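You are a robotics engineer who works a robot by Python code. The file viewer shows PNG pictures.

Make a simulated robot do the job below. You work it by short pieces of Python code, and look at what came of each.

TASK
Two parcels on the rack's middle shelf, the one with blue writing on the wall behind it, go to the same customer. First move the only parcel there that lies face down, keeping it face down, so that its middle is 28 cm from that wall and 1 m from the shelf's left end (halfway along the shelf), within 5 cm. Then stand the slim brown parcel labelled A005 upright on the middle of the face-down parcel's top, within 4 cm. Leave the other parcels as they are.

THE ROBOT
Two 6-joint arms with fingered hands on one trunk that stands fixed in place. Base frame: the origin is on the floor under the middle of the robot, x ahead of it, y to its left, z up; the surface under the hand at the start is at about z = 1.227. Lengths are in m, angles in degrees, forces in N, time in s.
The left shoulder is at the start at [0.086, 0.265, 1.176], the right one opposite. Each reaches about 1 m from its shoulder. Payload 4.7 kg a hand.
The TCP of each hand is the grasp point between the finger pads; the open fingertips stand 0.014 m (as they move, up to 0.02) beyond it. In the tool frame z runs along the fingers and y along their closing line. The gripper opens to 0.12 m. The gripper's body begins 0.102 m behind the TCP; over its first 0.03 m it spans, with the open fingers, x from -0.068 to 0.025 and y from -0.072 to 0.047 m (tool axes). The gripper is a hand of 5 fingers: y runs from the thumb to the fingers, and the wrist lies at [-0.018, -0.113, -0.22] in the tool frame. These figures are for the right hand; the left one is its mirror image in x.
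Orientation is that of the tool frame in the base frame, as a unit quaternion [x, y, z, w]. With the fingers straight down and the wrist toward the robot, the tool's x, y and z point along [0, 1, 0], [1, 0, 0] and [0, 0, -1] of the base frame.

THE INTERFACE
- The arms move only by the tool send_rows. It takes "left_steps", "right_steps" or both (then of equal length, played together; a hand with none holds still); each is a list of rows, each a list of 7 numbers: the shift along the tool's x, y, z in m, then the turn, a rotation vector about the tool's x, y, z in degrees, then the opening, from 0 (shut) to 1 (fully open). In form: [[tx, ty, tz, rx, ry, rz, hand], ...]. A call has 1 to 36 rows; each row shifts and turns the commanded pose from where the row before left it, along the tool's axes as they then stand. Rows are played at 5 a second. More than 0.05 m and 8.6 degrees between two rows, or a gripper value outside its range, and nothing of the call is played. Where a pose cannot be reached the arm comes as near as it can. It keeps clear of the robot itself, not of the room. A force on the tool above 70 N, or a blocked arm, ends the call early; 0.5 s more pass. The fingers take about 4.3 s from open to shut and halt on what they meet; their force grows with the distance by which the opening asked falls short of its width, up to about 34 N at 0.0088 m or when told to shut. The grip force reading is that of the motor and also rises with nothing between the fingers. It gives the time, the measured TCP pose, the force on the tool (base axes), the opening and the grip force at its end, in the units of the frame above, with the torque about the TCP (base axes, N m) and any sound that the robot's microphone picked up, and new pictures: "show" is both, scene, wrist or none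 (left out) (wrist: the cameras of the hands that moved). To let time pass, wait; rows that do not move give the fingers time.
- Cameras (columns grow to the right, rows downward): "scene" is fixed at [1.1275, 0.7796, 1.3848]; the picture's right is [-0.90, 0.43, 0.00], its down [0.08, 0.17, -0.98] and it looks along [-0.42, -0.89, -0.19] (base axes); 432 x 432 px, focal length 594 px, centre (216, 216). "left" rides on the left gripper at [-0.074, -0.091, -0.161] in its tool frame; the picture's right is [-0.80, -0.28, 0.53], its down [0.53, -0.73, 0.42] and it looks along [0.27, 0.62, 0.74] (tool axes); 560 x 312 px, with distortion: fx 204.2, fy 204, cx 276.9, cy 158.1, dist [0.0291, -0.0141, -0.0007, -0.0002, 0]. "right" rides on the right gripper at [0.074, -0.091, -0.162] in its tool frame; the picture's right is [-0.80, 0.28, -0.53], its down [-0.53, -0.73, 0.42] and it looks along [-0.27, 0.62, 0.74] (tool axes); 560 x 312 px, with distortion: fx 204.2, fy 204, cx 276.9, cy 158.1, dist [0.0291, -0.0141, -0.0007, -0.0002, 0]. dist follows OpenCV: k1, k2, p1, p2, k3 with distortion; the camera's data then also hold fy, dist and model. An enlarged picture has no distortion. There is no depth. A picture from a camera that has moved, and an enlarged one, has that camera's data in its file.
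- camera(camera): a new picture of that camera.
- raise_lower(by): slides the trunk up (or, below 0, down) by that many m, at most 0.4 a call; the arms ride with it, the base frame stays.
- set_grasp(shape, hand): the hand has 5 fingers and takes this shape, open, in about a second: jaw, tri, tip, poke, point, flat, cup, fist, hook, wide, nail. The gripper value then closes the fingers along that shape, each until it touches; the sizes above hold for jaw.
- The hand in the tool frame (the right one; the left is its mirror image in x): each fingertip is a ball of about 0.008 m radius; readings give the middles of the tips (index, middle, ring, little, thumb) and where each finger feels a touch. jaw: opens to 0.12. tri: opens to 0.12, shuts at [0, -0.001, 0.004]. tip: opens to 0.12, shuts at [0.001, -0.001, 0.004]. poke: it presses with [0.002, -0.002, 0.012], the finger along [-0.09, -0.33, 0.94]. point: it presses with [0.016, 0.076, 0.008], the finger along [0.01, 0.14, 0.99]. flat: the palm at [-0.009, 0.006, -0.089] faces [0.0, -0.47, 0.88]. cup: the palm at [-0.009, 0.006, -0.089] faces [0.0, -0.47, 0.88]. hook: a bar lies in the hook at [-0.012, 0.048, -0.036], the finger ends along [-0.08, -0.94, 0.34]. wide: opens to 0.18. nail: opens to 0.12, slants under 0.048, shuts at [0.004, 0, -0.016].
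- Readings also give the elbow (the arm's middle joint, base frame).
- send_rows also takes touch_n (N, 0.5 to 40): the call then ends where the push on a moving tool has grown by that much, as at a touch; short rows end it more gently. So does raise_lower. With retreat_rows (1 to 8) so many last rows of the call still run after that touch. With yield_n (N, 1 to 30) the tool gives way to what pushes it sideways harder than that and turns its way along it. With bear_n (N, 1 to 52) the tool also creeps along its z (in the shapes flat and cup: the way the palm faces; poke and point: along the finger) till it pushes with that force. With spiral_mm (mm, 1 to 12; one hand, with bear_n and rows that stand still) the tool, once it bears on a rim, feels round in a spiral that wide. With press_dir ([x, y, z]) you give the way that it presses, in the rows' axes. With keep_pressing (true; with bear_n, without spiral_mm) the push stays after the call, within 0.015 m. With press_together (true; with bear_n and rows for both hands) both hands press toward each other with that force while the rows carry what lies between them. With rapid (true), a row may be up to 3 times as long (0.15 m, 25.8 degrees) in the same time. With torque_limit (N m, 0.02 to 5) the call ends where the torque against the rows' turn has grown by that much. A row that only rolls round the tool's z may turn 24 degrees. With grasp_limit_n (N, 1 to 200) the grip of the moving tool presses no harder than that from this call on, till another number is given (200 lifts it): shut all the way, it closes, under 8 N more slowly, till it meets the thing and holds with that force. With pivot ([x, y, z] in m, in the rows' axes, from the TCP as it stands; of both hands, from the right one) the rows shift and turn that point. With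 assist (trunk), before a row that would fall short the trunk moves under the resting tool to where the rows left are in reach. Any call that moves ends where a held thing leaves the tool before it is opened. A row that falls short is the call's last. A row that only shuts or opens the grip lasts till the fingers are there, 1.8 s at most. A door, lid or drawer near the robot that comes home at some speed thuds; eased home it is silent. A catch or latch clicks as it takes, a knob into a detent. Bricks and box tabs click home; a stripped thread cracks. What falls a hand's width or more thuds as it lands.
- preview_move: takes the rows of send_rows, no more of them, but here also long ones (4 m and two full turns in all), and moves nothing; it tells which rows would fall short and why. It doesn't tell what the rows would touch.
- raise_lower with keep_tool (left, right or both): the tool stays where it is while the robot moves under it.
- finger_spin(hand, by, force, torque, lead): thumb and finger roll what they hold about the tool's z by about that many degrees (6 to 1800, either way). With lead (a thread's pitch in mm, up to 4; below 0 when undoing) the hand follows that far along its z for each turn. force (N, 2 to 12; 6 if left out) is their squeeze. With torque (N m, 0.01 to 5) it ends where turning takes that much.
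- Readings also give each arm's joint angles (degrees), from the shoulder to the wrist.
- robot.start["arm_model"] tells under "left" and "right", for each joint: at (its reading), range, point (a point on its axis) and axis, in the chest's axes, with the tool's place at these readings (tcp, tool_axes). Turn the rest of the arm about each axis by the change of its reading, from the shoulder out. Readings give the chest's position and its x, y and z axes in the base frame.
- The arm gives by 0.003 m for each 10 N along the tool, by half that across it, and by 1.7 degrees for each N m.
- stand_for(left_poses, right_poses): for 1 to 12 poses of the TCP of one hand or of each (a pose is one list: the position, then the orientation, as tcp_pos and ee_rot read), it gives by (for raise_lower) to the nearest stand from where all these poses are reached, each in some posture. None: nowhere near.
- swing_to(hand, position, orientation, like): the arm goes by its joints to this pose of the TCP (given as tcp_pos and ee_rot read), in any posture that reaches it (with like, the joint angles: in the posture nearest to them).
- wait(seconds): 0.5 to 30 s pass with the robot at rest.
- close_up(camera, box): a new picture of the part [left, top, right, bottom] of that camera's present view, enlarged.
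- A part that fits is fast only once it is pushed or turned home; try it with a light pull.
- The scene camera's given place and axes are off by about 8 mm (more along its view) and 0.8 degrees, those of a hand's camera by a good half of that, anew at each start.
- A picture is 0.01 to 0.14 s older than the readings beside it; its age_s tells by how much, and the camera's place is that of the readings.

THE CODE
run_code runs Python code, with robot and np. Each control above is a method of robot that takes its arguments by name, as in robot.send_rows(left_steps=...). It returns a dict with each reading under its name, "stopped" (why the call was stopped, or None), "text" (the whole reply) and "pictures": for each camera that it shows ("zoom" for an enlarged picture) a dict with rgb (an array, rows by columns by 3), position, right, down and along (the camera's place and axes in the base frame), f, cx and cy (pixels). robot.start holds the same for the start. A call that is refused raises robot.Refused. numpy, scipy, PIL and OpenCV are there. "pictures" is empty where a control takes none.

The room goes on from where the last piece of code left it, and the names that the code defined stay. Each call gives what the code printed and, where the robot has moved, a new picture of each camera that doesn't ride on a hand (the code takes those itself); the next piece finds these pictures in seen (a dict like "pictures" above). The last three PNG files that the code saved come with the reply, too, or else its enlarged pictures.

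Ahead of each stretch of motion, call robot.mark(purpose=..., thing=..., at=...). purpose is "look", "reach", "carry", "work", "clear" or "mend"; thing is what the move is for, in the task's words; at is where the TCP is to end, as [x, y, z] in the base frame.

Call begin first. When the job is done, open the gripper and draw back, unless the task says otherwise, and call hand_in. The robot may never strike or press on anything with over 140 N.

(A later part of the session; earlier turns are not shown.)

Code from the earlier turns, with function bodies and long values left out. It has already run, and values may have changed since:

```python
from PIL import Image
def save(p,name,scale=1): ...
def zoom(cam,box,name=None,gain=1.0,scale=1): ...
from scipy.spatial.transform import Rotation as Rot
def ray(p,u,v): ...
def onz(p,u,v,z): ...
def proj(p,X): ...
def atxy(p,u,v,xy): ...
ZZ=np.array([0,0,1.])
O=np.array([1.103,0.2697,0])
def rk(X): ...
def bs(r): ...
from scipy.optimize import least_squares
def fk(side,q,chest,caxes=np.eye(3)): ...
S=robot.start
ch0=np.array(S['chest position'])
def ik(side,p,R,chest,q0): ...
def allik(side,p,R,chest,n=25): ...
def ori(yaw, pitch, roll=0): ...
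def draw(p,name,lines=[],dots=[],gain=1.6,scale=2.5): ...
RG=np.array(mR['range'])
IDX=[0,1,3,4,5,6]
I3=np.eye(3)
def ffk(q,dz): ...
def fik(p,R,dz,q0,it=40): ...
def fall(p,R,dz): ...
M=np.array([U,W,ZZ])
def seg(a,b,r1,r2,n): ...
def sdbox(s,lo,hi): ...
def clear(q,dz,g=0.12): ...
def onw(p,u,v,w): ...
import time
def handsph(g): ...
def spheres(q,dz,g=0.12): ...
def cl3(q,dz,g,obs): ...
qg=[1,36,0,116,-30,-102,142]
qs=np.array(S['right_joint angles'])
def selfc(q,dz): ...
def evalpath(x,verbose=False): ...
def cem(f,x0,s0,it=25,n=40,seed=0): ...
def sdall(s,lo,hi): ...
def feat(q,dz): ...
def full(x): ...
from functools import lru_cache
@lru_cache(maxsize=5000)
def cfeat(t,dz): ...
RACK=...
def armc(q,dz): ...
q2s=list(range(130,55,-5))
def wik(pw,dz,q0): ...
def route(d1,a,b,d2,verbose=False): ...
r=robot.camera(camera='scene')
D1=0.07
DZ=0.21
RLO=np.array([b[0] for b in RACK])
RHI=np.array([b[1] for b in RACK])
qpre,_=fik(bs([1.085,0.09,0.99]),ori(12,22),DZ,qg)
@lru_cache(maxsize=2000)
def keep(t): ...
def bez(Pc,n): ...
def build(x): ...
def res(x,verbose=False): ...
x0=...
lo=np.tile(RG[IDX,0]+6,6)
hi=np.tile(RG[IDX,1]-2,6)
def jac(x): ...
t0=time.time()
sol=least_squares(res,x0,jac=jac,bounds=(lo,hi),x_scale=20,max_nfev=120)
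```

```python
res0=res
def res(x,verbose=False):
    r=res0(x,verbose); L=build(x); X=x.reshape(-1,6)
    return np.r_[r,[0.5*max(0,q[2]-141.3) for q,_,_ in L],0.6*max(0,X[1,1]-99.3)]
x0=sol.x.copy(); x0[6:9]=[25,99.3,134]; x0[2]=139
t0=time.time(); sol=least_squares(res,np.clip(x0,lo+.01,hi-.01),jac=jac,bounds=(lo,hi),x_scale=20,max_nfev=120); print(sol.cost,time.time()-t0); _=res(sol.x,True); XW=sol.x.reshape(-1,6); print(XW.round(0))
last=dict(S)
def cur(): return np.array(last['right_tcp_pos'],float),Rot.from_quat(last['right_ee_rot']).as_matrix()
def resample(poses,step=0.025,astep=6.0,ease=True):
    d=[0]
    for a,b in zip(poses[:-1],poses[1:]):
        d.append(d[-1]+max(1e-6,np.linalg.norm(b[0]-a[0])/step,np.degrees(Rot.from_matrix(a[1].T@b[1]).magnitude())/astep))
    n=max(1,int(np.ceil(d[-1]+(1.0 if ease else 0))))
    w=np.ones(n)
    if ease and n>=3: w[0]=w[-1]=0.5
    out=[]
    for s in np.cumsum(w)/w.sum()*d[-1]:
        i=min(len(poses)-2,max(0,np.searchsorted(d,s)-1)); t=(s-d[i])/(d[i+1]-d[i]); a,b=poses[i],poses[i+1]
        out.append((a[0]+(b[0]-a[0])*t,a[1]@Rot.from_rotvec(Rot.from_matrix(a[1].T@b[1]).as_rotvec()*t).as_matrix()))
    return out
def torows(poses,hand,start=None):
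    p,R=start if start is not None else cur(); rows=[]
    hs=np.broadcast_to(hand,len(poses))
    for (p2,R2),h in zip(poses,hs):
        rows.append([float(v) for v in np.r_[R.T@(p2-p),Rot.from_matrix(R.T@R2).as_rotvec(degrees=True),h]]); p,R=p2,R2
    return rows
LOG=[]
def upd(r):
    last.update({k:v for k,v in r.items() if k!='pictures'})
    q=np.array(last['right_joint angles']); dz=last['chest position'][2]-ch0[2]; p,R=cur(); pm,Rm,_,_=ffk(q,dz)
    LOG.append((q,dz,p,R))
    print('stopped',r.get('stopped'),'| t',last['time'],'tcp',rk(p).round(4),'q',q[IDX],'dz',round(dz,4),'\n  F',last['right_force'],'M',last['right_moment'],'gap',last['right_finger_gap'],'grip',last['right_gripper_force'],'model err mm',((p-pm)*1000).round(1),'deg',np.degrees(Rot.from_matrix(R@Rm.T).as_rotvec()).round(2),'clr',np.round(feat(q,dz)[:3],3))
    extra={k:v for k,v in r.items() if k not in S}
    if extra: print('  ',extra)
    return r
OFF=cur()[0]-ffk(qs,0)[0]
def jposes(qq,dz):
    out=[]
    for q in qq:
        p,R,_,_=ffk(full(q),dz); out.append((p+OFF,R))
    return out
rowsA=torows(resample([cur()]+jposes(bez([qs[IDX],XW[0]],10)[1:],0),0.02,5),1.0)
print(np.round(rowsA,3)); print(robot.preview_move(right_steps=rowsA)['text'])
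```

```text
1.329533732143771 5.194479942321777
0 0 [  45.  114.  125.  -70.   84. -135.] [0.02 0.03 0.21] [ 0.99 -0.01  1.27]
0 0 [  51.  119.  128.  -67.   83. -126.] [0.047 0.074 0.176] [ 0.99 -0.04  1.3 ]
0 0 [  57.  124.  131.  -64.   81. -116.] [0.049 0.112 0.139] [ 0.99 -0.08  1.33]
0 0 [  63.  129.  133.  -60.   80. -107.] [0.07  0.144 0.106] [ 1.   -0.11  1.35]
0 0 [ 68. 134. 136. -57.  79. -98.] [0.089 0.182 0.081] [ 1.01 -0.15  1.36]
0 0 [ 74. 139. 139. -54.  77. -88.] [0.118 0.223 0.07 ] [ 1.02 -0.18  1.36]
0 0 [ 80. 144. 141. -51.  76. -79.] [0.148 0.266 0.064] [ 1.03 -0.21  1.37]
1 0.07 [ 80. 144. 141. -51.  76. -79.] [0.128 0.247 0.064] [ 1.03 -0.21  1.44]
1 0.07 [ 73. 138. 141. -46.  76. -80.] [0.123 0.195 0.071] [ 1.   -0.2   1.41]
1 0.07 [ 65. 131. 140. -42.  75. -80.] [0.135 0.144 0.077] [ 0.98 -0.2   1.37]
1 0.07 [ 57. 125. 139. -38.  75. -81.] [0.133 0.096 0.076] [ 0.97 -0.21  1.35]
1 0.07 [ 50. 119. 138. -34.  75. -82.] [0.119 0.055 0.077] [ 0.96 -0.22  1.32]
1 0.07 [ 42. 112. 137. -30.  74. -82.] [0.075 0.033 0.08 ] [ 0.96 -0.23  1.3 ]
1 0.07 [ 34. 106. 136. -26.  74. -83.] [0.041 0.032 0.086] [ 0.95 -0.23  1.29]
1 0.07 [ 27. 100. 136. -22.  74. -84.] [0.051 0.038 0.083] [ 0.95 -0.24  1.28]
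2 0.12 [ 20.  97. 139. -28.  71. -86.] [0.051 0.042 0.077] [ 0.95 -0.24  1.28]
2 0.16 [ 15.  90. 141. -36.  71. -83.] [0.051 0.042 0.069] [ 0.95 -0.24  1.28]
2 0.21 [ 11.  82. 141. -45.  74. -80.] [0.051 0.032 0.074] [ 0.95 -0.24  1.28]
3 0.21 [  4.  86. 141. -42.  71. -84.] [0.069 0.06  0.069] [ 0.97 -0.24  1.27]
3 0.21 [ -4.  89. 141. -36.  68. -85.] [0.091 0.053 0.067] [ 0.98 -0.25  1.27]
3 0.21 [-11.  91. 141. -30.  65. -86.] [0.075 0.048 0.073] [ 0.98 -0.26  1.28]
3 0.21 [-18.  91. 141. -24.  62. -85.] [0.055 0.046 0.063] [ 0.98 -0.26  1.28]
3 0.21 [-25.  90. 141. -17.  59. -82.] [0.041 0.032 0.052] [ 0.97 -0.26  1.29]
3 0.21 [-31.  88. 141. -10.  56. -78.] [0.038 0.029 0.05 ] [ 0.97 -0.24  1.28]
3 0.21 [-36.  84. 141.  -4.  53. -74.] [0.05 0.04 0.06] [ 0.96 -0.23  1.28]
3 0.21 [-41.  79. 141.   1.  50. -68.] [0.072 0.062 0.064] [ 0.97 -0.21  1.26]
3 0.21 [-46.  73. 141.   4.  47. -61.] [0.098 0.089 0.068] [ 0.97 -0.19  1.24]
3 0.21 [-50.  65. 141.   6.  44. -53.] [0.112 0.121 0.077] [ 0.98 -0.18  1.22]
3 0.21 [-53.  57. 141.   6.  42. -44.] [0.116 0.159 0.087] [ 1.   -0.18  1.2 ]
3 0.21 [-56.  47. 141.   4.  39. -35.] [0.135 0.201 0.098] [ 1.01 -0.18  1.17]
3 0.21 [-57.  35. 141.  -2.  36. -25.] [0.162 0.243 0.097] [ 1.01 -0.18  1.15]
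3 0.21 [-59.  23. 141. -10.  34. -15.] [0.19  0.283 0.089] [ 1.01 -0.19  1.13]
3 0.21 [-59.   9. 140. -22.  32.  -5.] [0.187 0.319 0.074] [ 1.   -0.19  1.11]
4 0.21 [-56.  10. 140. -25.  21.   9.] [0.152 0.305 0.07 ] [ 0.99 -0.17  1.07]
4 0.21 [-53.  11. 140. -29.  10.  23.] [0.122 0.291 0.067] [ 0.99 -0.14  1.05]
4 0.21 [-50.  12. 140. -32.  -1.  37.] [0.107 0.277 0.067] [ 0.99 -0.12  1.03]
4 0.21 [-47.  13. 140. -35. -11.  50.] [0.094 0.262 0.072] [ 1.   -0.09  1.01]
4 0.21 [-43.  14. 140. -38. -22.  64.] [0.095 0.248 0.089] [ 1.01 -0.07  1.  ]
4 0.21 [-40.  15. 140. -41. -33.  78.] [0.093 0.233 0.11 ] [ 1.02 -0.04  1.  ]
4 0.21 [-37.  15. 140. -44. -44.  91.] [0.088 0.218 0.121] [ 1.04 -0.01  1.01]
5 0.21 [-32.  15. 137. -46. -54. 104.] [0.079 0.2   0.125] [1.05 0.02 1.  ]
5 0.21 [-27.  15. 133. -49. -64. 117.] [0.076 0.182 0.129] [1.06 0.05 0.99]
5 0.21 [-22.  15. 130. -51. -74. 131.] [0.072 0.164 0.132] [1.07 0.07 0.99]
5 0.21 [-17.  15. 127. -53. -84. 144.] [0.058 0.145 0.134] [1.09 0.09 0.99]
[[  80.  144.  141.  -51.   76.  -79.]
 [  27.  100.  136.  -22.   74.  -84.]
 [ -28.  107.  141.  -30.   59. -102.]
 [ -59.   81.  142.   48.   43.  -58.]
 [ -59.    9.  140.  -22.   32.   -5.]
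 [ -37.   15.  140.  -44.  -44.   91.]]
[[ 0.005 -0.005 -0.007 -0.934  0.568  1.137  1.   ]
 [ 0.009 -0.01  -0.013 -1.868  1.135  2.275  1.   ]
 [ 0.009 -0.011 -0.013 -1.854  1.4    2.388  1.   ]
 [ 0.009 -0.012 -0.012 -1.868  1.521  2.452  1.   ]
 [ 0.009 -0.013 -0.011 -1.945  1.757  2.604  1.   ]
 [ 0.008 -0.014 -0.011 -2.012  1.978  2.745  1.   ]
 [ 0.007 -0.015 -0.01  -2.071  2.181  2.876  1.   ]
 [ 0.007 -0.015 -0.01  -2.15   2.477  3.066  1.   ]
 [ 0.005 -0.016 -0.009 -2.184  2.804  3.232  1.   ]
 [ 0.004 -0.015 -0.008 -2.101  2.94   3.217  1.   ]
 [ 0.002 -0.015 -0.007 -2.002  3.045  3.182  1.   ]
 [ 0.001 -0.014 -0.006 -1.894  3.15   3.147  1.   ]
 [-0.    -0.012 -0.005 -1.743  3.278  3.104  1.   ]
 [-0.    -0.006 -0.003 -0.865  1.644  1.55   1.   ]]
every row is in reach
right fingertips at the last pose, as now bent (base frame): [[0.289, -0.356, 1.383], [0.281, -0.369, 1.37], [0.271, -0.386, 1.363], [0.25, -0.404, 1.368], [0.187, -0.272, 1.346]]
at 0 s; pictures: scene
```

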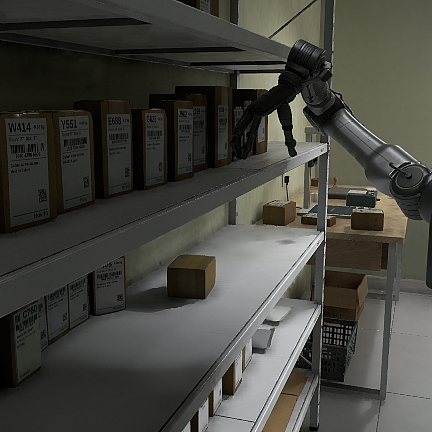

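```python
def chk(qq,dz):
    for q in qq:
        f=feat(full(q),dz); print(np.round(q,0),np.round(f[:3],3),rk(f[3]).round(3))
W1=np.array([46,124,134,-52,77,-106.]); W2=np.array([26,100.5,136,-26,72,-85.])
chk(bez([qs[IDX],W1],6),0); print(); chk(bez([W1,W2],13),0.065)
rowsA=torows(resample([cur()]+jposes(bez([qs[IDX],W1],10)[1:],0),0.02,5),1.0)
print(len(rowsA),robot.preview_move(right_steps=rowsA)['text'])
```

```text
[  45.  114.  125.  -70.   84. -135.] [0.02 0.03 0.21] [ 0.987 -0.007  1.268]
[  45.  116.  127.  -66.   83. -129.] [0.021 0.045 0.187] [ 0.985 -0.031  1.266]
[  45.  118.  129.  -63.   81. -123.] [0.016 0.059 0.164] [ 0.982 -0.055  1.264]
[  46.  120.  130.  -59.   80. -118.] [0.014 0.073 0.143] [ 0.981 -0.078  1.262]
[  46.  122.  132.  -56.   78. -112.] [0.023 0.086 0.124] [ 0.979 -0.101  1.259]
[  46.  124.  134.  -52.   77. -106.] [0.036 0.098 0.107] [ 0.978 -0.123  1.256]

[  46.  124.  134.  -52.   77. -106.] [0.073 0.08  0.107] [ 0.978 -0.123  1.321]
[  44.  122.  134.  -50.   77. -104.] [0.073 0.067 0.101] [ 0.973 -0.132  1.31 ]
[  43.  120.  134.  -48.   76. -103.] [0.069 0.057 0.096] [ 0.968 -0.141  1.3  ]
[  41.  118.  134.  -46.   76. -101.] [0.065 0.048 0.092] [ 0.964 -0.15   1.291]
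[ 39. 116. 135. -43.  75. -99.] [0.061 0.041 0.089] [ 0.96  -0.16   1.283]
[ 38. 114. 135. -41.  75. -97.] [0.057 0.034 0.087] [ 0.957 -0.169  1.277]
[ 36. 112. 135. -39.  74. -96.] [0.048 0.029 0.085] [ 0.955 -0.178  1.271]
[ 34. 110. 135. -37.  74. -94.] [0.041 0.028 0.085] [ 0.952 -0.188  1.267]
[ 33. 108. 135. -35.  74. -92.] [0.038 0.028 0.085] [ 0.95  -0.196  1.264]
[ 31. 106. 136. -32.  73. -90.] [0.038 0.028 0.086] [ 0.949 -0.205  1.261]
[ 29. 104. 136. -30.  73. -88.] [0.042 0.032 0.087] [ 0.947 -0.212  1.26 ]
[ 28. 102. 136. -28.  72. -87.] [0.048 0.039 0.089] [ 0.946 -0.22   1.26 ]
[ 26. 100. 136. -26.  72. -85.] [0.058 0.039 0.092] [ 0.946 -0.226  1.26 ]
7 every row is in reach
right fingertips at the last pose, as now bent (base frame): [[0.395, -0.353, 1.238], [0.388, -0.37, 1.232], [0.383, -0.39, 1.231], [0.378, -0.413, 1.247], [0.265, -0.319, 1.266]]
at 0 s; pictures: scene
```

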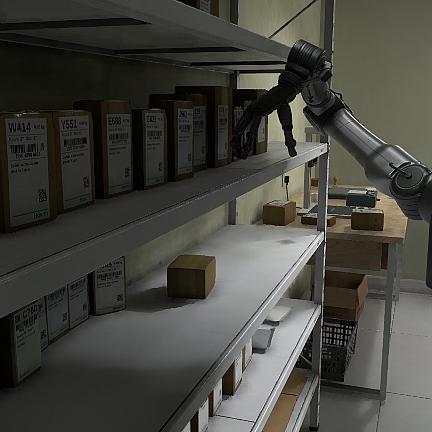

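```python
W1=np.array([50,125,134,-53,76,-107.])
chk(bez([qs[IDX],W1],6),0)
poses=resample([cur()]+jposes(bez([qs[IDX],W1],10)[1:],0),0.02,5)
robot.mark(purpose='reach',thing='the face-down parcel',at=poses[-1][0].tolist())
r=upd(robot.send_rows(right_steps=torows(poses,1.0)))
if r['stopped'] is None and np.abs(np.array(r['right_joint angles'])[IDX]-W1).max()<5:
    robot.mark(purpose='reach',thing='the face-down parcel',at=(poses[-1][0]+[0,0,0.06]).tolist())
    r=upd(robot.raise_lower(by=0.06))
print(r['text'])
Z=zoom('scene',[222,0,432,210],'z1.png',1.8,2.5)
```

```text
[  45.  114.  125.  -70.   84. -135.] [0.02 0.03 0.21] [ 0.987 -0.007  1.268]
[  46.  116.  127.  -67.   82. -129.] [0.028 0.048 0.188] [ 0.984 -0.032  1.271]
[  47.  118.  129.  -63.   81. -124.] [0.029 0.066 0.166] [ 0.981 -0.056  1.274]
[  48.  120.  130.  -60.   79. -118.] [0.031 0.082 0.146] [ 0.979 -0.079  1.276]
[  49.  123.  132.  -56.   78. -113.] [0.04  0.095 0.127] [ 0.977 -0.103  1.277]
[  50.  125.  134.  -53.   76. -107.] [0.053 0.109 0.111] [ 0.976 -0.125  1.277]
stopped None | t 2.8 tcp [ 0.9735 -0.1251  1.275 ] q [  51.8  123.2  134.5  -53.6   77.8 -105.6] dz 0.0 
  F [0.5, 0.1, -0.6] M [0.02, -0.05, -0.02] gap 0.1195 grip 0.1 model err mm [ 3.9  1.9 -1.1] deg [-0.01  0.11  0.03] clr [0.054 0.105 0.107]
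   {"right joints allow a turn about the tool's z of": [20.0, 0.0]}
stopped None | t 4.2 tcp [ 0.9747 -0.1249  1.3349] q [  51.8  123.3  134.6  -53.5   77.8 -105.7] dz 0.059 
  F [0.1, 0.1, -0.1] M [0.0, 0.02, -0.05] gap 0.1195 grip 0.0 model err mm [4.  0.7 0.4] deg [ 0.04  0.12 -0.1 ] clr [0.069 0.083 0.106]
time: 4.2
left_tcp_pos: [0.6864, 0.4946, 1.1119]
left_ee_rot: [0.708, 0.706, -0.001, -0.001]
left_force: [-0.3, 0.0, -1.0]
left_moment: [0.01, 0.02, -0.01]
left_finger_gap: 0.1196
left_gripper_force: 0.0
left_shape: jaw
left_fingertips: [[-0.0068, 0.0683, 0.0039], [0.0136, 0.0681, 0.0042], [0.0335, 0.0688, 0.0001], [0.0512, 0.067, -0.0219], [-0.0001, -0.0689, 0.0031]]
left_joint angles: [44.5, 56.5, 0.0, 97.0, 53.8, -100.2, 17.7]
left_elbow: [0.3405, 0.5848, 1.1134]
right_tcp_pos: [0.3297, -0.3366, 1.3349]
right_ee_rot: [0.792, 0.591, 0.081, -0.131]
right_force: [0.1, 0.1, -0.1]
right_moment: [0.0, 0.02, -0.05]
right_finger_gap: 0.1195
right_gripper_force: 0.0
right_shape: jaw
right_fingertips: [[0.0068, 0.068, 0.0041], [-0.0124, 0.0681, 0.0054], [-0.0325, 0.0694, 0.0], [-0.0513, 0.0664, -0.0217], [-0.0002, -0.0693, 0.0024]]
right_joint angles: [51.8, 123.3, 0.0, 134.6, -53.5, 77.8, -105.7]
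right_elbow: [0.0157, -0.6286, 1.4508]
trunk travel left (down, up): [-0.707, 0.233]
chest position: [0.0029, -0.0007, 1.2287]
chest axes: [[1.0, -0.0001, -0.003], [0.0001, 1.0, 0.0], [0.003, 0.0, 1.0]]
z1.png (432, 432, 3) {'position': array([1.1275, 0.7796, 1.3848]), 'right': array([-0.9035,  0.4285,  0.    ]), 'down': array([ 0.0801,  0.1688, -0.9824]), 'along': array([-0.4209, -0.8876, -0.1869]), 'f': 1220.8, 'cx': -12.3, 'cy': 444.3, 'age_s': 0.094}
at 4 s; pictures: scene, z1.png
```

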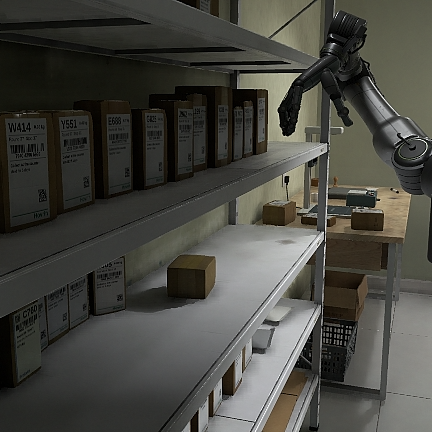

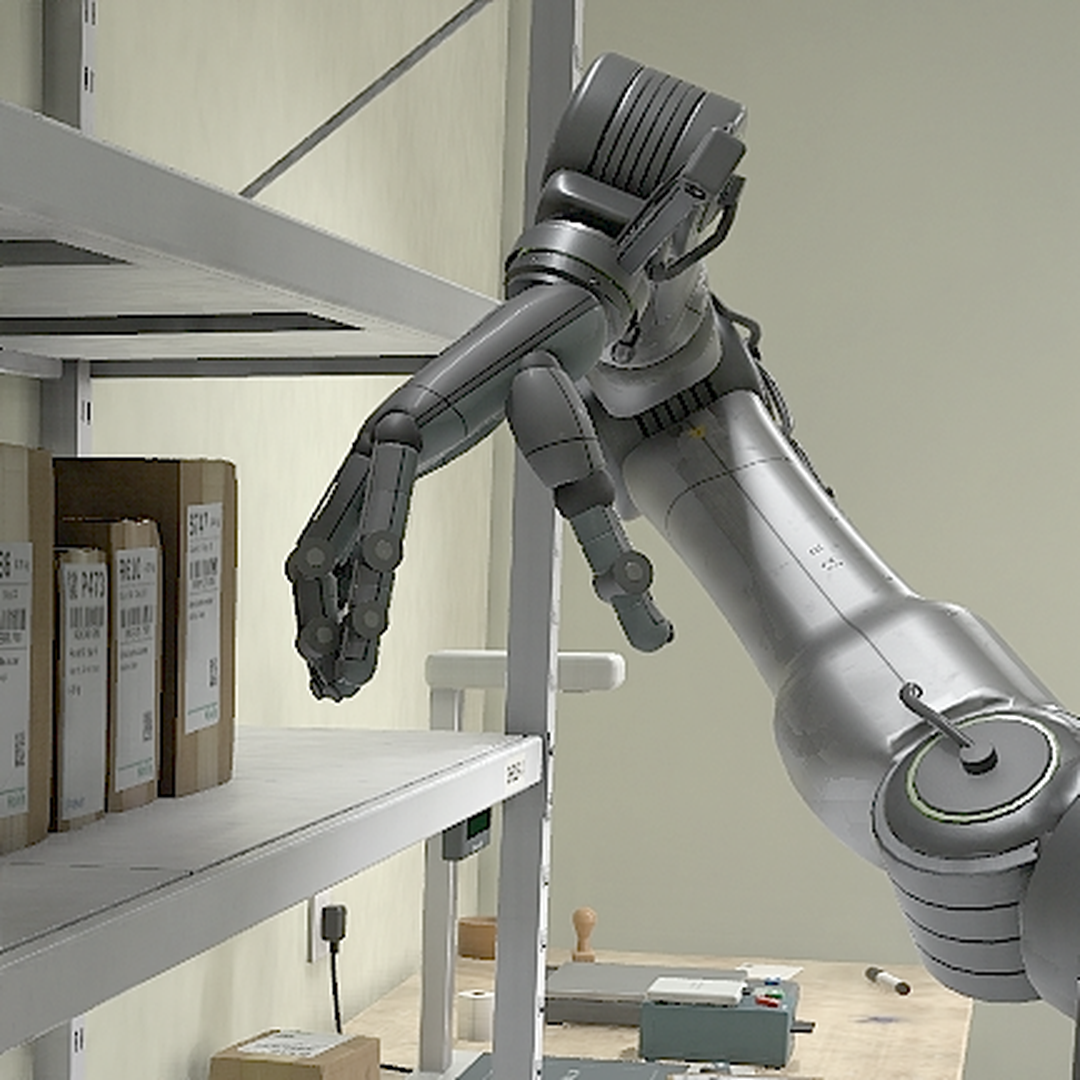

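```python
OFF=np.array([0.0039,0.001,-0.001]); D1=0.06; keep.cache_clear()
W2=np.array([27,100.5,135.5,-26,72,-85.])
qn=np.array(last['right_joint angles'])[IDX]
print(min(min(feat(full(q),D1)[:2]) for q in bez([qn,W2],20)))
for q,dz,e in keep(tuple(W2)): print(q.round(1),dz,round(e,4),np.round(feat(full(q),dz)[:3],3))
def swing(q,dz):
    p,R=jposes([q],dz)[0]
    return upd(robot.swing_to(hand='right',position=p.tolist(),orientation=Rot.from_matrix(R).as_quat().tolist(),like=full(q).tolist()))
robot.mark(purpose='reach',thing='the face-down parcel',at=jposes([W2],D1)[0][0].tolist())
r=swing(W2,D1)
```

```text
0.02955575173630911
[ 19.4  98.  138.7 -32.6  68.5 -86.9] 0.10999999999999999 0.0001 [0.057 0.047 0.081]
[ 14.8  90.3 140.9 -42.2  69.4 -83.7] 0.15999999999999998 0.0 [0.057 0.047 0.078]
[ 10.6  81.  141.8 -51.9  73.4 -80.7] 0.21 0.0 [0.057 0.026 0.089]
stopped None | t 6.5 tcp [ 0.9394 -0.2229  1.2593] q [ 28.   99.4 135.5 -26.6  72.6 -83.6] dz 0.0593 
  F [0.4, 0.0, 0.2] M [0.05, 0.0, -0.03] gap 0.1195 grip 0.1 model err mm [ 3.   1.4 -0.7] deg [ 0.06  0.14 -0.09] clr [0.057 0.028 0.096]
at 6 s; pictures: scene
```

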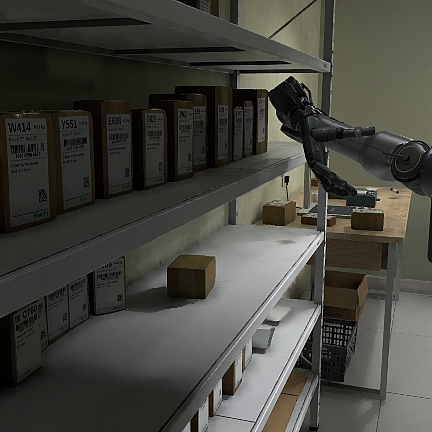

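```python
qn=np.array(last['right_joint angles'])
for pl in [0,0.02]:
    p,R,_,_=ffk(qn,D1+pl); q=qn
    for dz in np.linspace(D1+pl,DZ,6):
        q,e=fik(p,R,dz,q,80); print(pl,q[IDX].round(1),round(dz,3),round(e,4),np.round(feat(q,dz)[:3],3))
Z=zoom('scene',[252,50,432,230],'z1.png',2,2.5)
```

```text
0 [ 28.   99.4 135.5 -26.6  72.6 -83.6] 0.06 0.0 [0.056 0.029 0.096]
0 [ 22.8  99.  137.5 -29.9  69.9 -86. ] 0.09 0.0 [0.056 0.047 0.086]
0 [ 19.1  96.  139.2 -34.7  68.9 -85.5] 0.12 0.0 [0.056 0.047 0.08 ]
0 [ 16.2  91.5 140.5 -40.4  69.4 -83.7] 0.15 0.0001 [0.056 0.047 0.078]
0 [ 13.6  86.3 141.4 -46.3  71.1 -81.8] 0.18 0.0 [0.056 0.037 0.081]
0 [ 11.   80.8 141.8 -52.   73.6 -80.3] 0.21 0.0 [0.056 0.025 0.089]
0.02 [ 28.   99.4 135.5 -26.6  72.6 -83.6] 0.08 0.0 [0.039 0.029 0.096]
0.02 [ 23.4  99.2 137.3 -29.4  70.2 -85.8] 0.106 0.0001 [0.039 0.029 0.087]
0.02 [ 20.   97.  138.8 -33.3  69.  -85.8] 0.132 0.0001 [0.039 0.029 0.081]
0.02 [ 17.3  93.4 140.1 -38.1  69.  -84.5] 0.158 0.0001 [0.039 0.029 0.078]
0.02 [ 15.   89.1 141.  -43.2  70.  -82.8] 0.184 0.0 [0.039 0.029 0.079]
0.02 [ 12.7  84.5 141.6 -48.2  71.8 -81.2] 0.21 0.0 [0.039 0.029 0.083]
z1.png (432, 432, 3) {'position': array([1.1275, 0.7796, 1.3848]), 'right': array([-0.9035,  0.4285,  0.    ]), 'down': array([ 0.0801,  0.1688, -0.9824]), 'along': array([-0.4209, -0.8876, -0.1869]), 'f': 1424.3, 'cx': -86.4, 'cy': 398.4, 'age_s': 0.096}
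at 6 s; pictures: z1.png
```

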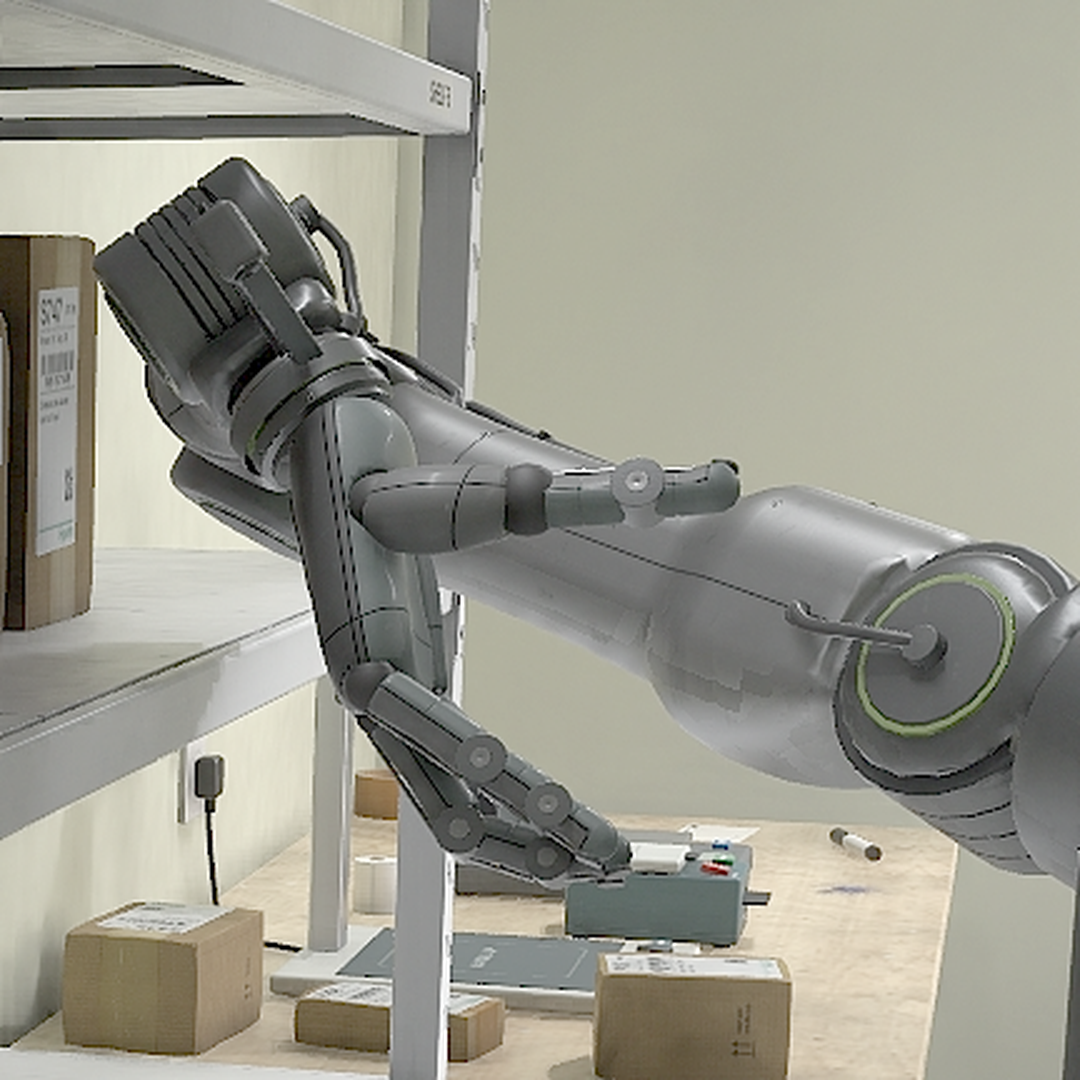

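```python
robot.mark(purpose='reach',thing='the face-down parcel',at=cur()[0].tolist())
r=upd(robot.raise_lower(by=0.145,keep_tool='right'))
Z=zoom('scene',[252,50,432,230],'z1.png',2,2)
```

```text
stopped None | t 9.4 tcp [ 0.9392 -0.2227  1.257 ] q [ 11.1  82.  141.8 -51.   72.9 -80.9] dz 0.2038 
  F [0.9, -0.4, -0.5] M [-0.01, -0.04, 0.01] gap 0.1195 grip 0.0 model err mm [ 3.9  2.  -2. ] deg [-0.07  0.09  0.06] clr [0.058 0.028 0.087]
z1.png (432, 432, 3) {'position': array([1.1275, 0.7796, 1.3848]), 'right': array([-0.9035,  0.4285,  0.    ]), 'down': array([ 0.0801,  0.1688, -0.9824]), 'along': array([-0.4209, -0.8876, -0.1869]), 'f': 1424.3, 'cx': -86.4, 'cy': 398.4, 'age_s': 0.077}
at 9 s; pictures: scene, z1.png
```

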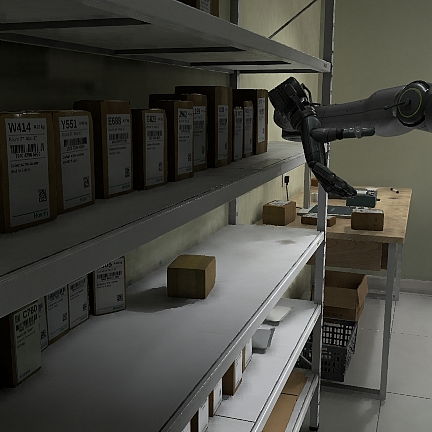

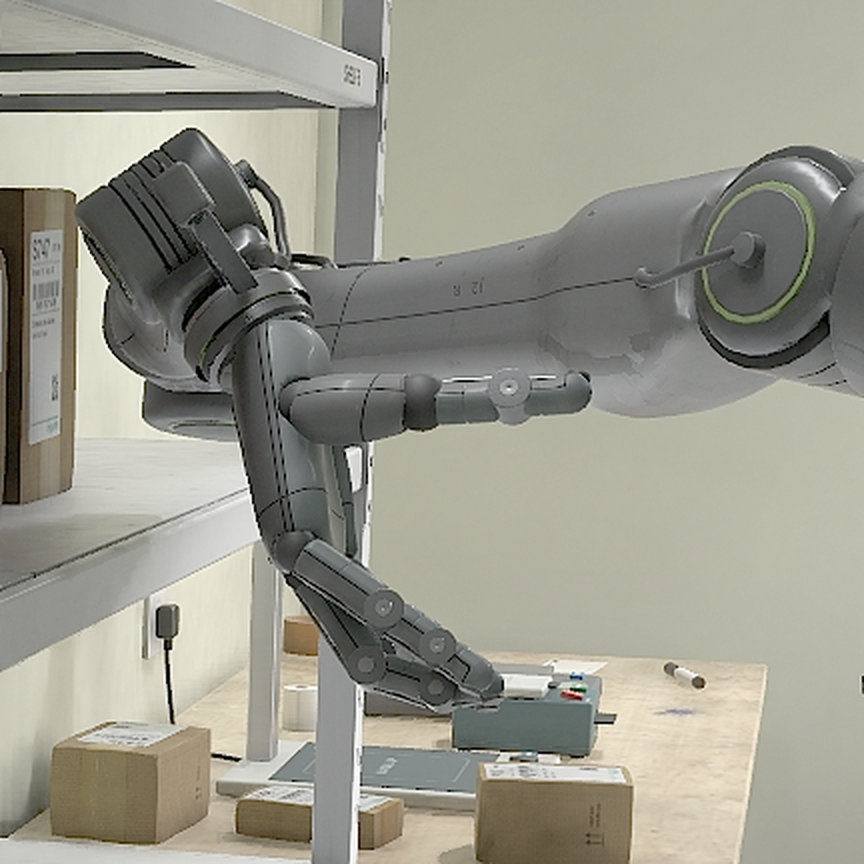

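```python
DZ=0.205; qn=np.array(last['right_joint angles'])[IDX]
qpre,_=fik(bs([1.085,0.09,0.99]),ori(12,22),DZ,qg)
def build(x):
    Ca,Cb,W3,W4=x.reshape(-1,6); L=[]
    L+=[(q,DZ,3) for q in bez([qn,Ca,Cb,W3],28)]
    L+=[(q,DZ,4) for q in bez([W3,W4],9)[1:]]
    L+=[(q,DZ,5) for q in bez([W4,qpre[IDX]],6)[1:]]
    return L
def res(x,verbose=False):
    L=build(x); r=[]; F=[cfeat(tuple(q),dz) for q,dz,k in L]
    pen=lambda c: 2*max(0,c)+200*max(0,c)**2
    for i,((q,dz,k),f) in enumerate(zip(L,F)):
        need=[0,0,0,0.055,0.075,0.05][k]
        r+=[pen(need-f[0]),pen(0.045-f[1])*2,pen(0.08-f[2]),0.3*max(0,q[2]-141.8),0.05*max(0,q[1]-86),0.03*max(0,-52-q[0])]
        if i: r+=list(3*(f[3]-F[i-1][3]))+list(0.25*(f[4]-F[i-1][4]).ravel())+list(0.005*(q-L[i-1][0]))
        r+=[0.03*max(0,32-q[4]) if k<4 else 0]
        if verbose: print(k,round(dz,2),q.round(0),np.round(f[:3],3),rk(f[3]).round(2))
    r+=[0.05*max(0,x[22]+38)]
    return np.array(r)
x0=np.array([[-20,92,141,-35,65,-85],[-55,85,141,0,50,-55],[-50,25,138,-20,32,0],[-37,15,139,-44,-44,91]],float).ravel()
lo=np.tile(RG[IDX,0]+2,4); hi=np.tile(RG[IDX,1]-1,4)
sol=least_squares(res,x0,jac=jac,bounds=(lo,hi),x_scale=20,max_nfev=120); _=res(sol.x,True); XW=sol.x.reshape(-1,6); print(XW.round(0))
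posesB=resample([cur()]+jposes(bez([qn,*XW[:3]],40)[1:],DZ),0.015,4.5)
rowsB=torows(posesB,1.0); print(len(rowsB)); print(robot.preview_move(right_steps=rowsB)['text'])
```

```text
3 0.2 [ 11.  82. 142. -51.  73. -81.] [0.057 0.029 0.087] [ 0.94 -0.22  1.26]
3 0.2 [  3.  84. 142. -51.  67. -87.] [0.082 0.042 0.089] [ 0.95 -0.23  1.25]
3 0.2 [ -4.  86. 142. -50.  61. -92.] [0.077 0.054 0.092] [ 0.95 -0.23  1.23]
3 0.2 [-11.  86. 142. -49.  57. -97.] [0.061 0.052 0.097] [ 0.96 -0.23  1.22]
3 0.2 [ -17.   86.  142.  -49.   52. -100.] [0.046 0.037 0.102] [ 0.96 -0.24  1.21]
3 0.2 [ -23.   86.  142.  -48.   49. -102.] [0.037 0.028 0.108] [ 0.96 -0.24  1.2 ]
3 0.2 [ -27.   84.  142.  -47.   45. -103.] [0.037 0.028 0.106] [ 0.97 -0.24  1.19]
3 0.2 [ -32.   83.  142.  -46.   42. -103.] [0.045 0.036 0.1  ] [ 0.97 -0.24  1.18]
3 0.2 [ -36.   80.  142.  -45.   40. -102.] [0.044 0.047 0.095] [ 0.97 -0.24  1.17]
3 0.2 [ -39.   78.  142.  -44.   38. -101.] [0.046 0.06  0.089] [ 0.97 -0.24  1.16]
3 0.2 [-42.  75. 141. -43.  36. -98.] [0.049 0.073 0.083] [ 0.97 -0.23  1.16]
3 0.2 [-44.  72. 141. -42.  35. -95.] [0.054 0.087 0.079] [ 0.98 -0.23  1.15]
3 0.2 [-46.  68. 141. -41.  34. -91.] [0.065 0.101 0.076] [ 0.98 -0.22  1.15]
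3 0.2 [-48.  65. 140. -40.  33. -87.] [0.081 0.115 0.075] [ 0.98 -0.21  1.14]
3 0.2 [-49.  61. 140. -39.  32. -82.] [0.101 0.129 0.076] [ 0.98 -0.21  1.13]
3 0.2 [-50.  58. 139. -37.  32. -76.] [0.123 0.143 0.075] [ 0.98 -0.2   1.13]
3 0.2 [-50.  54. 139. -36.  32. -70.] [0.143 0.155 0.073] [ 0.98 -0.19  1.12]
3 0.2 [-50.  51. 138. -35.  32. -64.] [0.132 0.166 0.074] [ 0.99 -0.18  1.11]
3 0.2 [-50.  48. 137. -34.  32. -57.] [0.126 0.175 0.078] [ 0.99 -0.17  1.1 ]
3 0.2 [-49.  45. 136. -32.  32. -49.] [0.125 0.183 0.086] [ 0.98 -0.16  1.1 ]
3 0.2 [-49.  42. 135. -31.  32. -41.] [0.129 0.189 0.096] [ 0.98 -0.15  1.09]
3 0.2 [-48.  40. 134. -30.  32. -33.] [0.138 0.194 0.11 ] [ 0.98 -0.15  1.08]
3 0.2 [-46.  38. 132. -29.  32. -25.] [0.151 0.196 0.125] [ 0.98 -0.14  1.07]
3 0.2 [-45.  37. 131. -27.  32. -16.] [0.165 0.196 0.132] [ 0.97 -0.13  1.06]
3 0.2 [-43.  36. 129. -26.  32.  -8.] [0.15  0.194 0.141] [ 0.97 -0.12  1.05]
3 0.2 [-41.  36. 127. -25.  32.   1.] [0.133 0.189 0.154] [ 0.96 -0.12  1.04]
3 0.2 [-39.  37. 125. -24.  32.  10.] [0.117 0.175 0.17 ] [ 0.96 -0.11  1.03]
3 0.2 [-37.  38. 123. -23.  31.  19.] [0.102 0.159 0.191] [ 0.95 -0.09  1.02]
4 0.2 [-37.  36. 125. -25.  22.  29.] [0.089 0.167 0.184] [ 0.95 -0.08  1.01]
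4 0.2 [-36.  34. 127. -28.  13.  39.] [0.08  0.175 0.167] [ 0.95 -0.06  1.  ]
4 0.2 [-36.  32. 128. -30.   4.  48.] [0.075 0.181 0.153] [ 0.95 -0.05  1.  ]
4 0.2 [-35.  29. 130. -33.  -5.  58.] [0.072 0.184 0.145] [ 0.96 -0.03  0.99]
4 0.2 [-35.  27. 131. -36. -14.  68.] [0.072 0.187 0.144] [ 0.97 -0.02  0.99]
4 0.2 [-34.  25. 133. -38. -23.  78.] [0.074 0.19  0.149] [ 0.98 -0.    1.  ]
4 0.2 [-34.  22. 135. -41. -32.  87.] [0.077 0.193 0.159] [1.   0.01 1.  ]
4 0.2 [-34.  20. 136. -43. -41.  97.] [0.084 0.196 0.156] [1.02 0.01 1.01]
5 0.2 [-30.  19. 135. -45. -50. 106.] [0.076 0.186 0.155] [1.03 0.04 1.  ]
5 0.2 [-27.  18. 133. -47. -58. 115.] [0.078 0.176 0.151] [1.04 0.06 1.  ]
5 0.2 [-23.  17. 131. -49. -67. 125.] [0.084 0.166 0.147] [1.06 0.07 0.99]
5 0.2 [-20.  16. 129. -51. -76. 134.] [0.071 0.156 0.142] [1.07 0.08 0.99]
5 0.2 [-17.  15. 128. -53. -84. 143.] [0.058 0.145 0.136] [1.09 0.09 0.99]
[[ -64.  107.  142.  -47.   16. -143.]
 [ -56.   21.  143.  -32.   36.  -62.]
 [ -37.   38.  123.  -23.   31.   19.]
 [ -34.   20.  136.  -43.  -41.   97.]]
50
Traceback (most recent call last):
  File "code25", line 25, in <module>
    rowsB=torows(posesB,1.0); print(len(rowsB)); print(robot.preview_move(right_steps=rowsB)['text'])
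                                                       ~~~~~~~~~~~~~~~~~~^^^^^^^^^^^^^^^^^^^
Refused: the rows must be a list of 1 to 36 entries
at 9 s; pictures: none, as the robot has not moved
```

```python
QQ=np.array(bez([qn,*XW[:3]],200)); PP=jposes(QQ,DZ)
d=[0]
for i in range(199):
    d.append(d[-1]+max(np.abs(QQ[i+1]-QQ[i])[:3].max()/4.5,np.linalg.norm(PP[i+1][0]-PP[i][0])/0.025,np.degrees(Rot.from_matrix(PP[i][1].T@PP[i+1][1]).magnitude())/7.8))
n=int(np.ceil(d[-1]+1)); w=np.ones(n); w[0]=w[-1]=.5
ts=np.interp(np.cumsum(w)/w.sum()*d[-1],d,np.arange(200))
QB=np.array([np.interp(ts,np.arange(200),QQ[:,j]) for j in range(6)]).T
rowsB=torows(jposes(QB,DZ),1.0,start=PP[0]); print(n,np.linalg.norm(np.array(rowsB)[:,3:6],axis=1).max())
print(robot.preview_move(right_steps=rowsB)['text'])
```

```text
34 7.726236063170509
every row is in reach
right fingertips at the last pose, as now bent (base frame): [[0.38, -0.291, 1.063], [0.389, -0.305, 1.074], [0.392, -0.32, 1.089], [0.379, -0.338, 1.106], [0.365, -0.39, 0.969]]
at 9 s; pictures: scene
```

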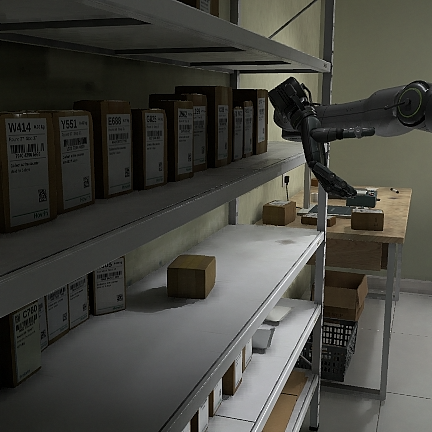

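```python
robot.mark(purpose='reach',thing='the face-down parcel',at=PP[-1][0].tolist())
r=upd(robot.send_rows(right_steps=rowsB))
H1=robot.camera(camera='right')['pictures']['right']; draw(H1,'z1.png',gain=1.8,scale=2.5)
H1z=zoom('right',[0,0,280,156]); H1y=zoom('right',[280,0,560,156]); H1x=zoom('right',[0,156,280,312])
```

```text
stopped None | t 16.8 tcp [ 0.9518 -0.0917  1.0195] q [-37.3  38.7 123.4 -22.4  31.1  19. ] dz 0.2052 
  F [-0.5, -0.3, -0.2] M [0.0, -0.03, 0.0] gap 0.1195 grip 0.0 model err mm [ 1.9  2.5 -2.2] deg [0.07 0.19 0.06] clr [0.102 0.159 0.193]
   {"right joints allow a turn about the tool's z of": [80.0, -90.0]}
None (312, 560, 3) {'position': array([ 0.1807, -0.3873,  0.9694]), 'right': array([-0.1342, -0.4757,  0.8693]), 'down': array([ 0.4984, -0.7907, -0.3558]), 'along': array([0.8565, 0.3855, 0.3432]), 'f': 402.3, 'cx': 553.4, 'cy': 315.3, 'age_s': 0.082}
None (312, 560, 3) {'position': array([ 0.1807, -0.3873,  0.9694]), 'right': array([-0.1342, -0.4757,  0.8693]), 'down': array([ 0.4984, -0.7907, -0.3558]), 'along': array([0.8565, 0.3855, 0.3432]), 'f': 399.5, 'cx': -6.0, 'cy': 315.3, 'age_s': 0.082}
None (312, 560, 3) {'position': array([ 0.1807, -0.3873,  0.9694]), 'right': array([-0.1342, -0.4757,  0.8693]), 'down': array([ 0.4984, -0.7907, -0.3558]), 'along': array([0.8565, 0.3855, 0.3432]), 'f': 400.8, 'cx': 552.7, 'cy': 4.0, 'age_s': 0.082}
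at 17 s; pictures: scene, z1.png
```

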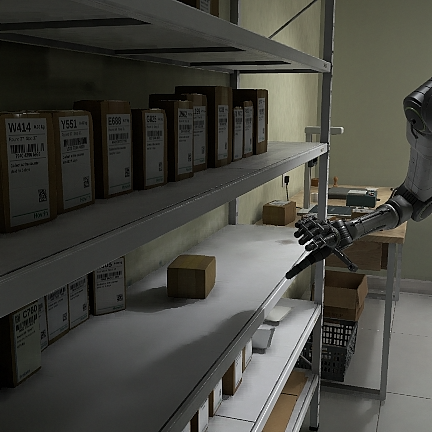

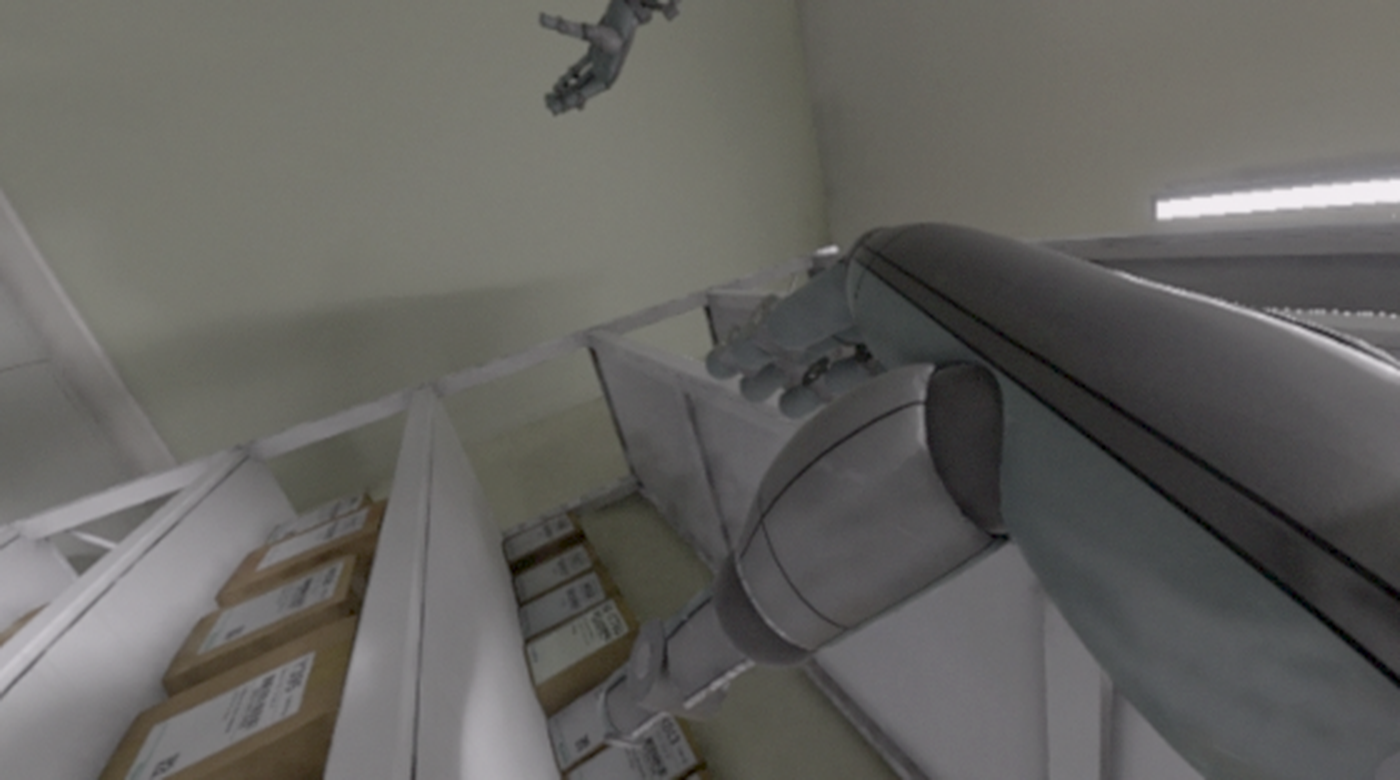

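```python
def upright(p,name,gain=1.8,scale=2):
    up=np.array([ZZ@p['right'],ZZ@p['down']]); a=np.degrees(np.arctan2(up[0],-up[1]))
    im=Image.fromarray(np.clip(255*(p['rgb']/255.)**(1/gain),0,255).astype(np.uint8)); im=im.resize((int(im.width*scale),int(im.height*scale)),Image.LANCZOS)
    im.rotate(a,expand=True,resample=Image.BICUBIC).save(name)
H1a=zoom('right',[190,195,300,312]); upright(H1a,'z1.png')
H1b=zoom('right',[120,110,300,312],'z2.png',1.8,2.5)
W4=XW[3]
robot.mark(purpose='reach',thing='the face-down parcel',at=jposes([W4],DZ)[0][0].tolist())
r=swing(W4,DZ)
H2=robot.camera(camera='right')['pictures']['right']; draw(H2,'z3.png',gain=1.8,scale=2.5)
```

```text
None (312, 560, 3) {'position': array([ 0.1807, -0.3873,  0.9694]), 'right': array([-0.1342, -0.4757,  0.8693]), 'down': array([ 0.4984, -0.7907, -0.3558]), 'along': array([0.8565, 0.3855, 0.3432]), 'f': 550.1, 'cx': 365.2, 'cy': -99.1, 'age_s': 0.082}
z2.png (312, 560, 3) {'position': array([ 0.1807, -0.3873,  0.9694]), 'right': array([-0.1342, -0.4757,  0.8693]), 'down': array([ 0.4984, -0.7907, -0.3558]), 'along': array([0.8565, 0.3855, 0.3432]), 'f': 317.5, 'cx': 382.4, 'cy': 74.6, 'age_s': 0.082}
stopped None | t 19.9 tcp [1.0138 0.0154 1.0037] q [-33.4  20.3 136.2 -43.3 -41.2  97.1] dz 0.2052 
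  F [0.4, 0.1, -0.5] M [-0.01, 0.01, 0.01] gap 0.1195 grip 0.1 model err mm [ 1.6  1.2 -2.3] deg [-0.08  0.12 -0.04] clr [0.084 0.195 0.157]
at 20 s; pictures: scene, z1.png, z2.png, z3.png
```

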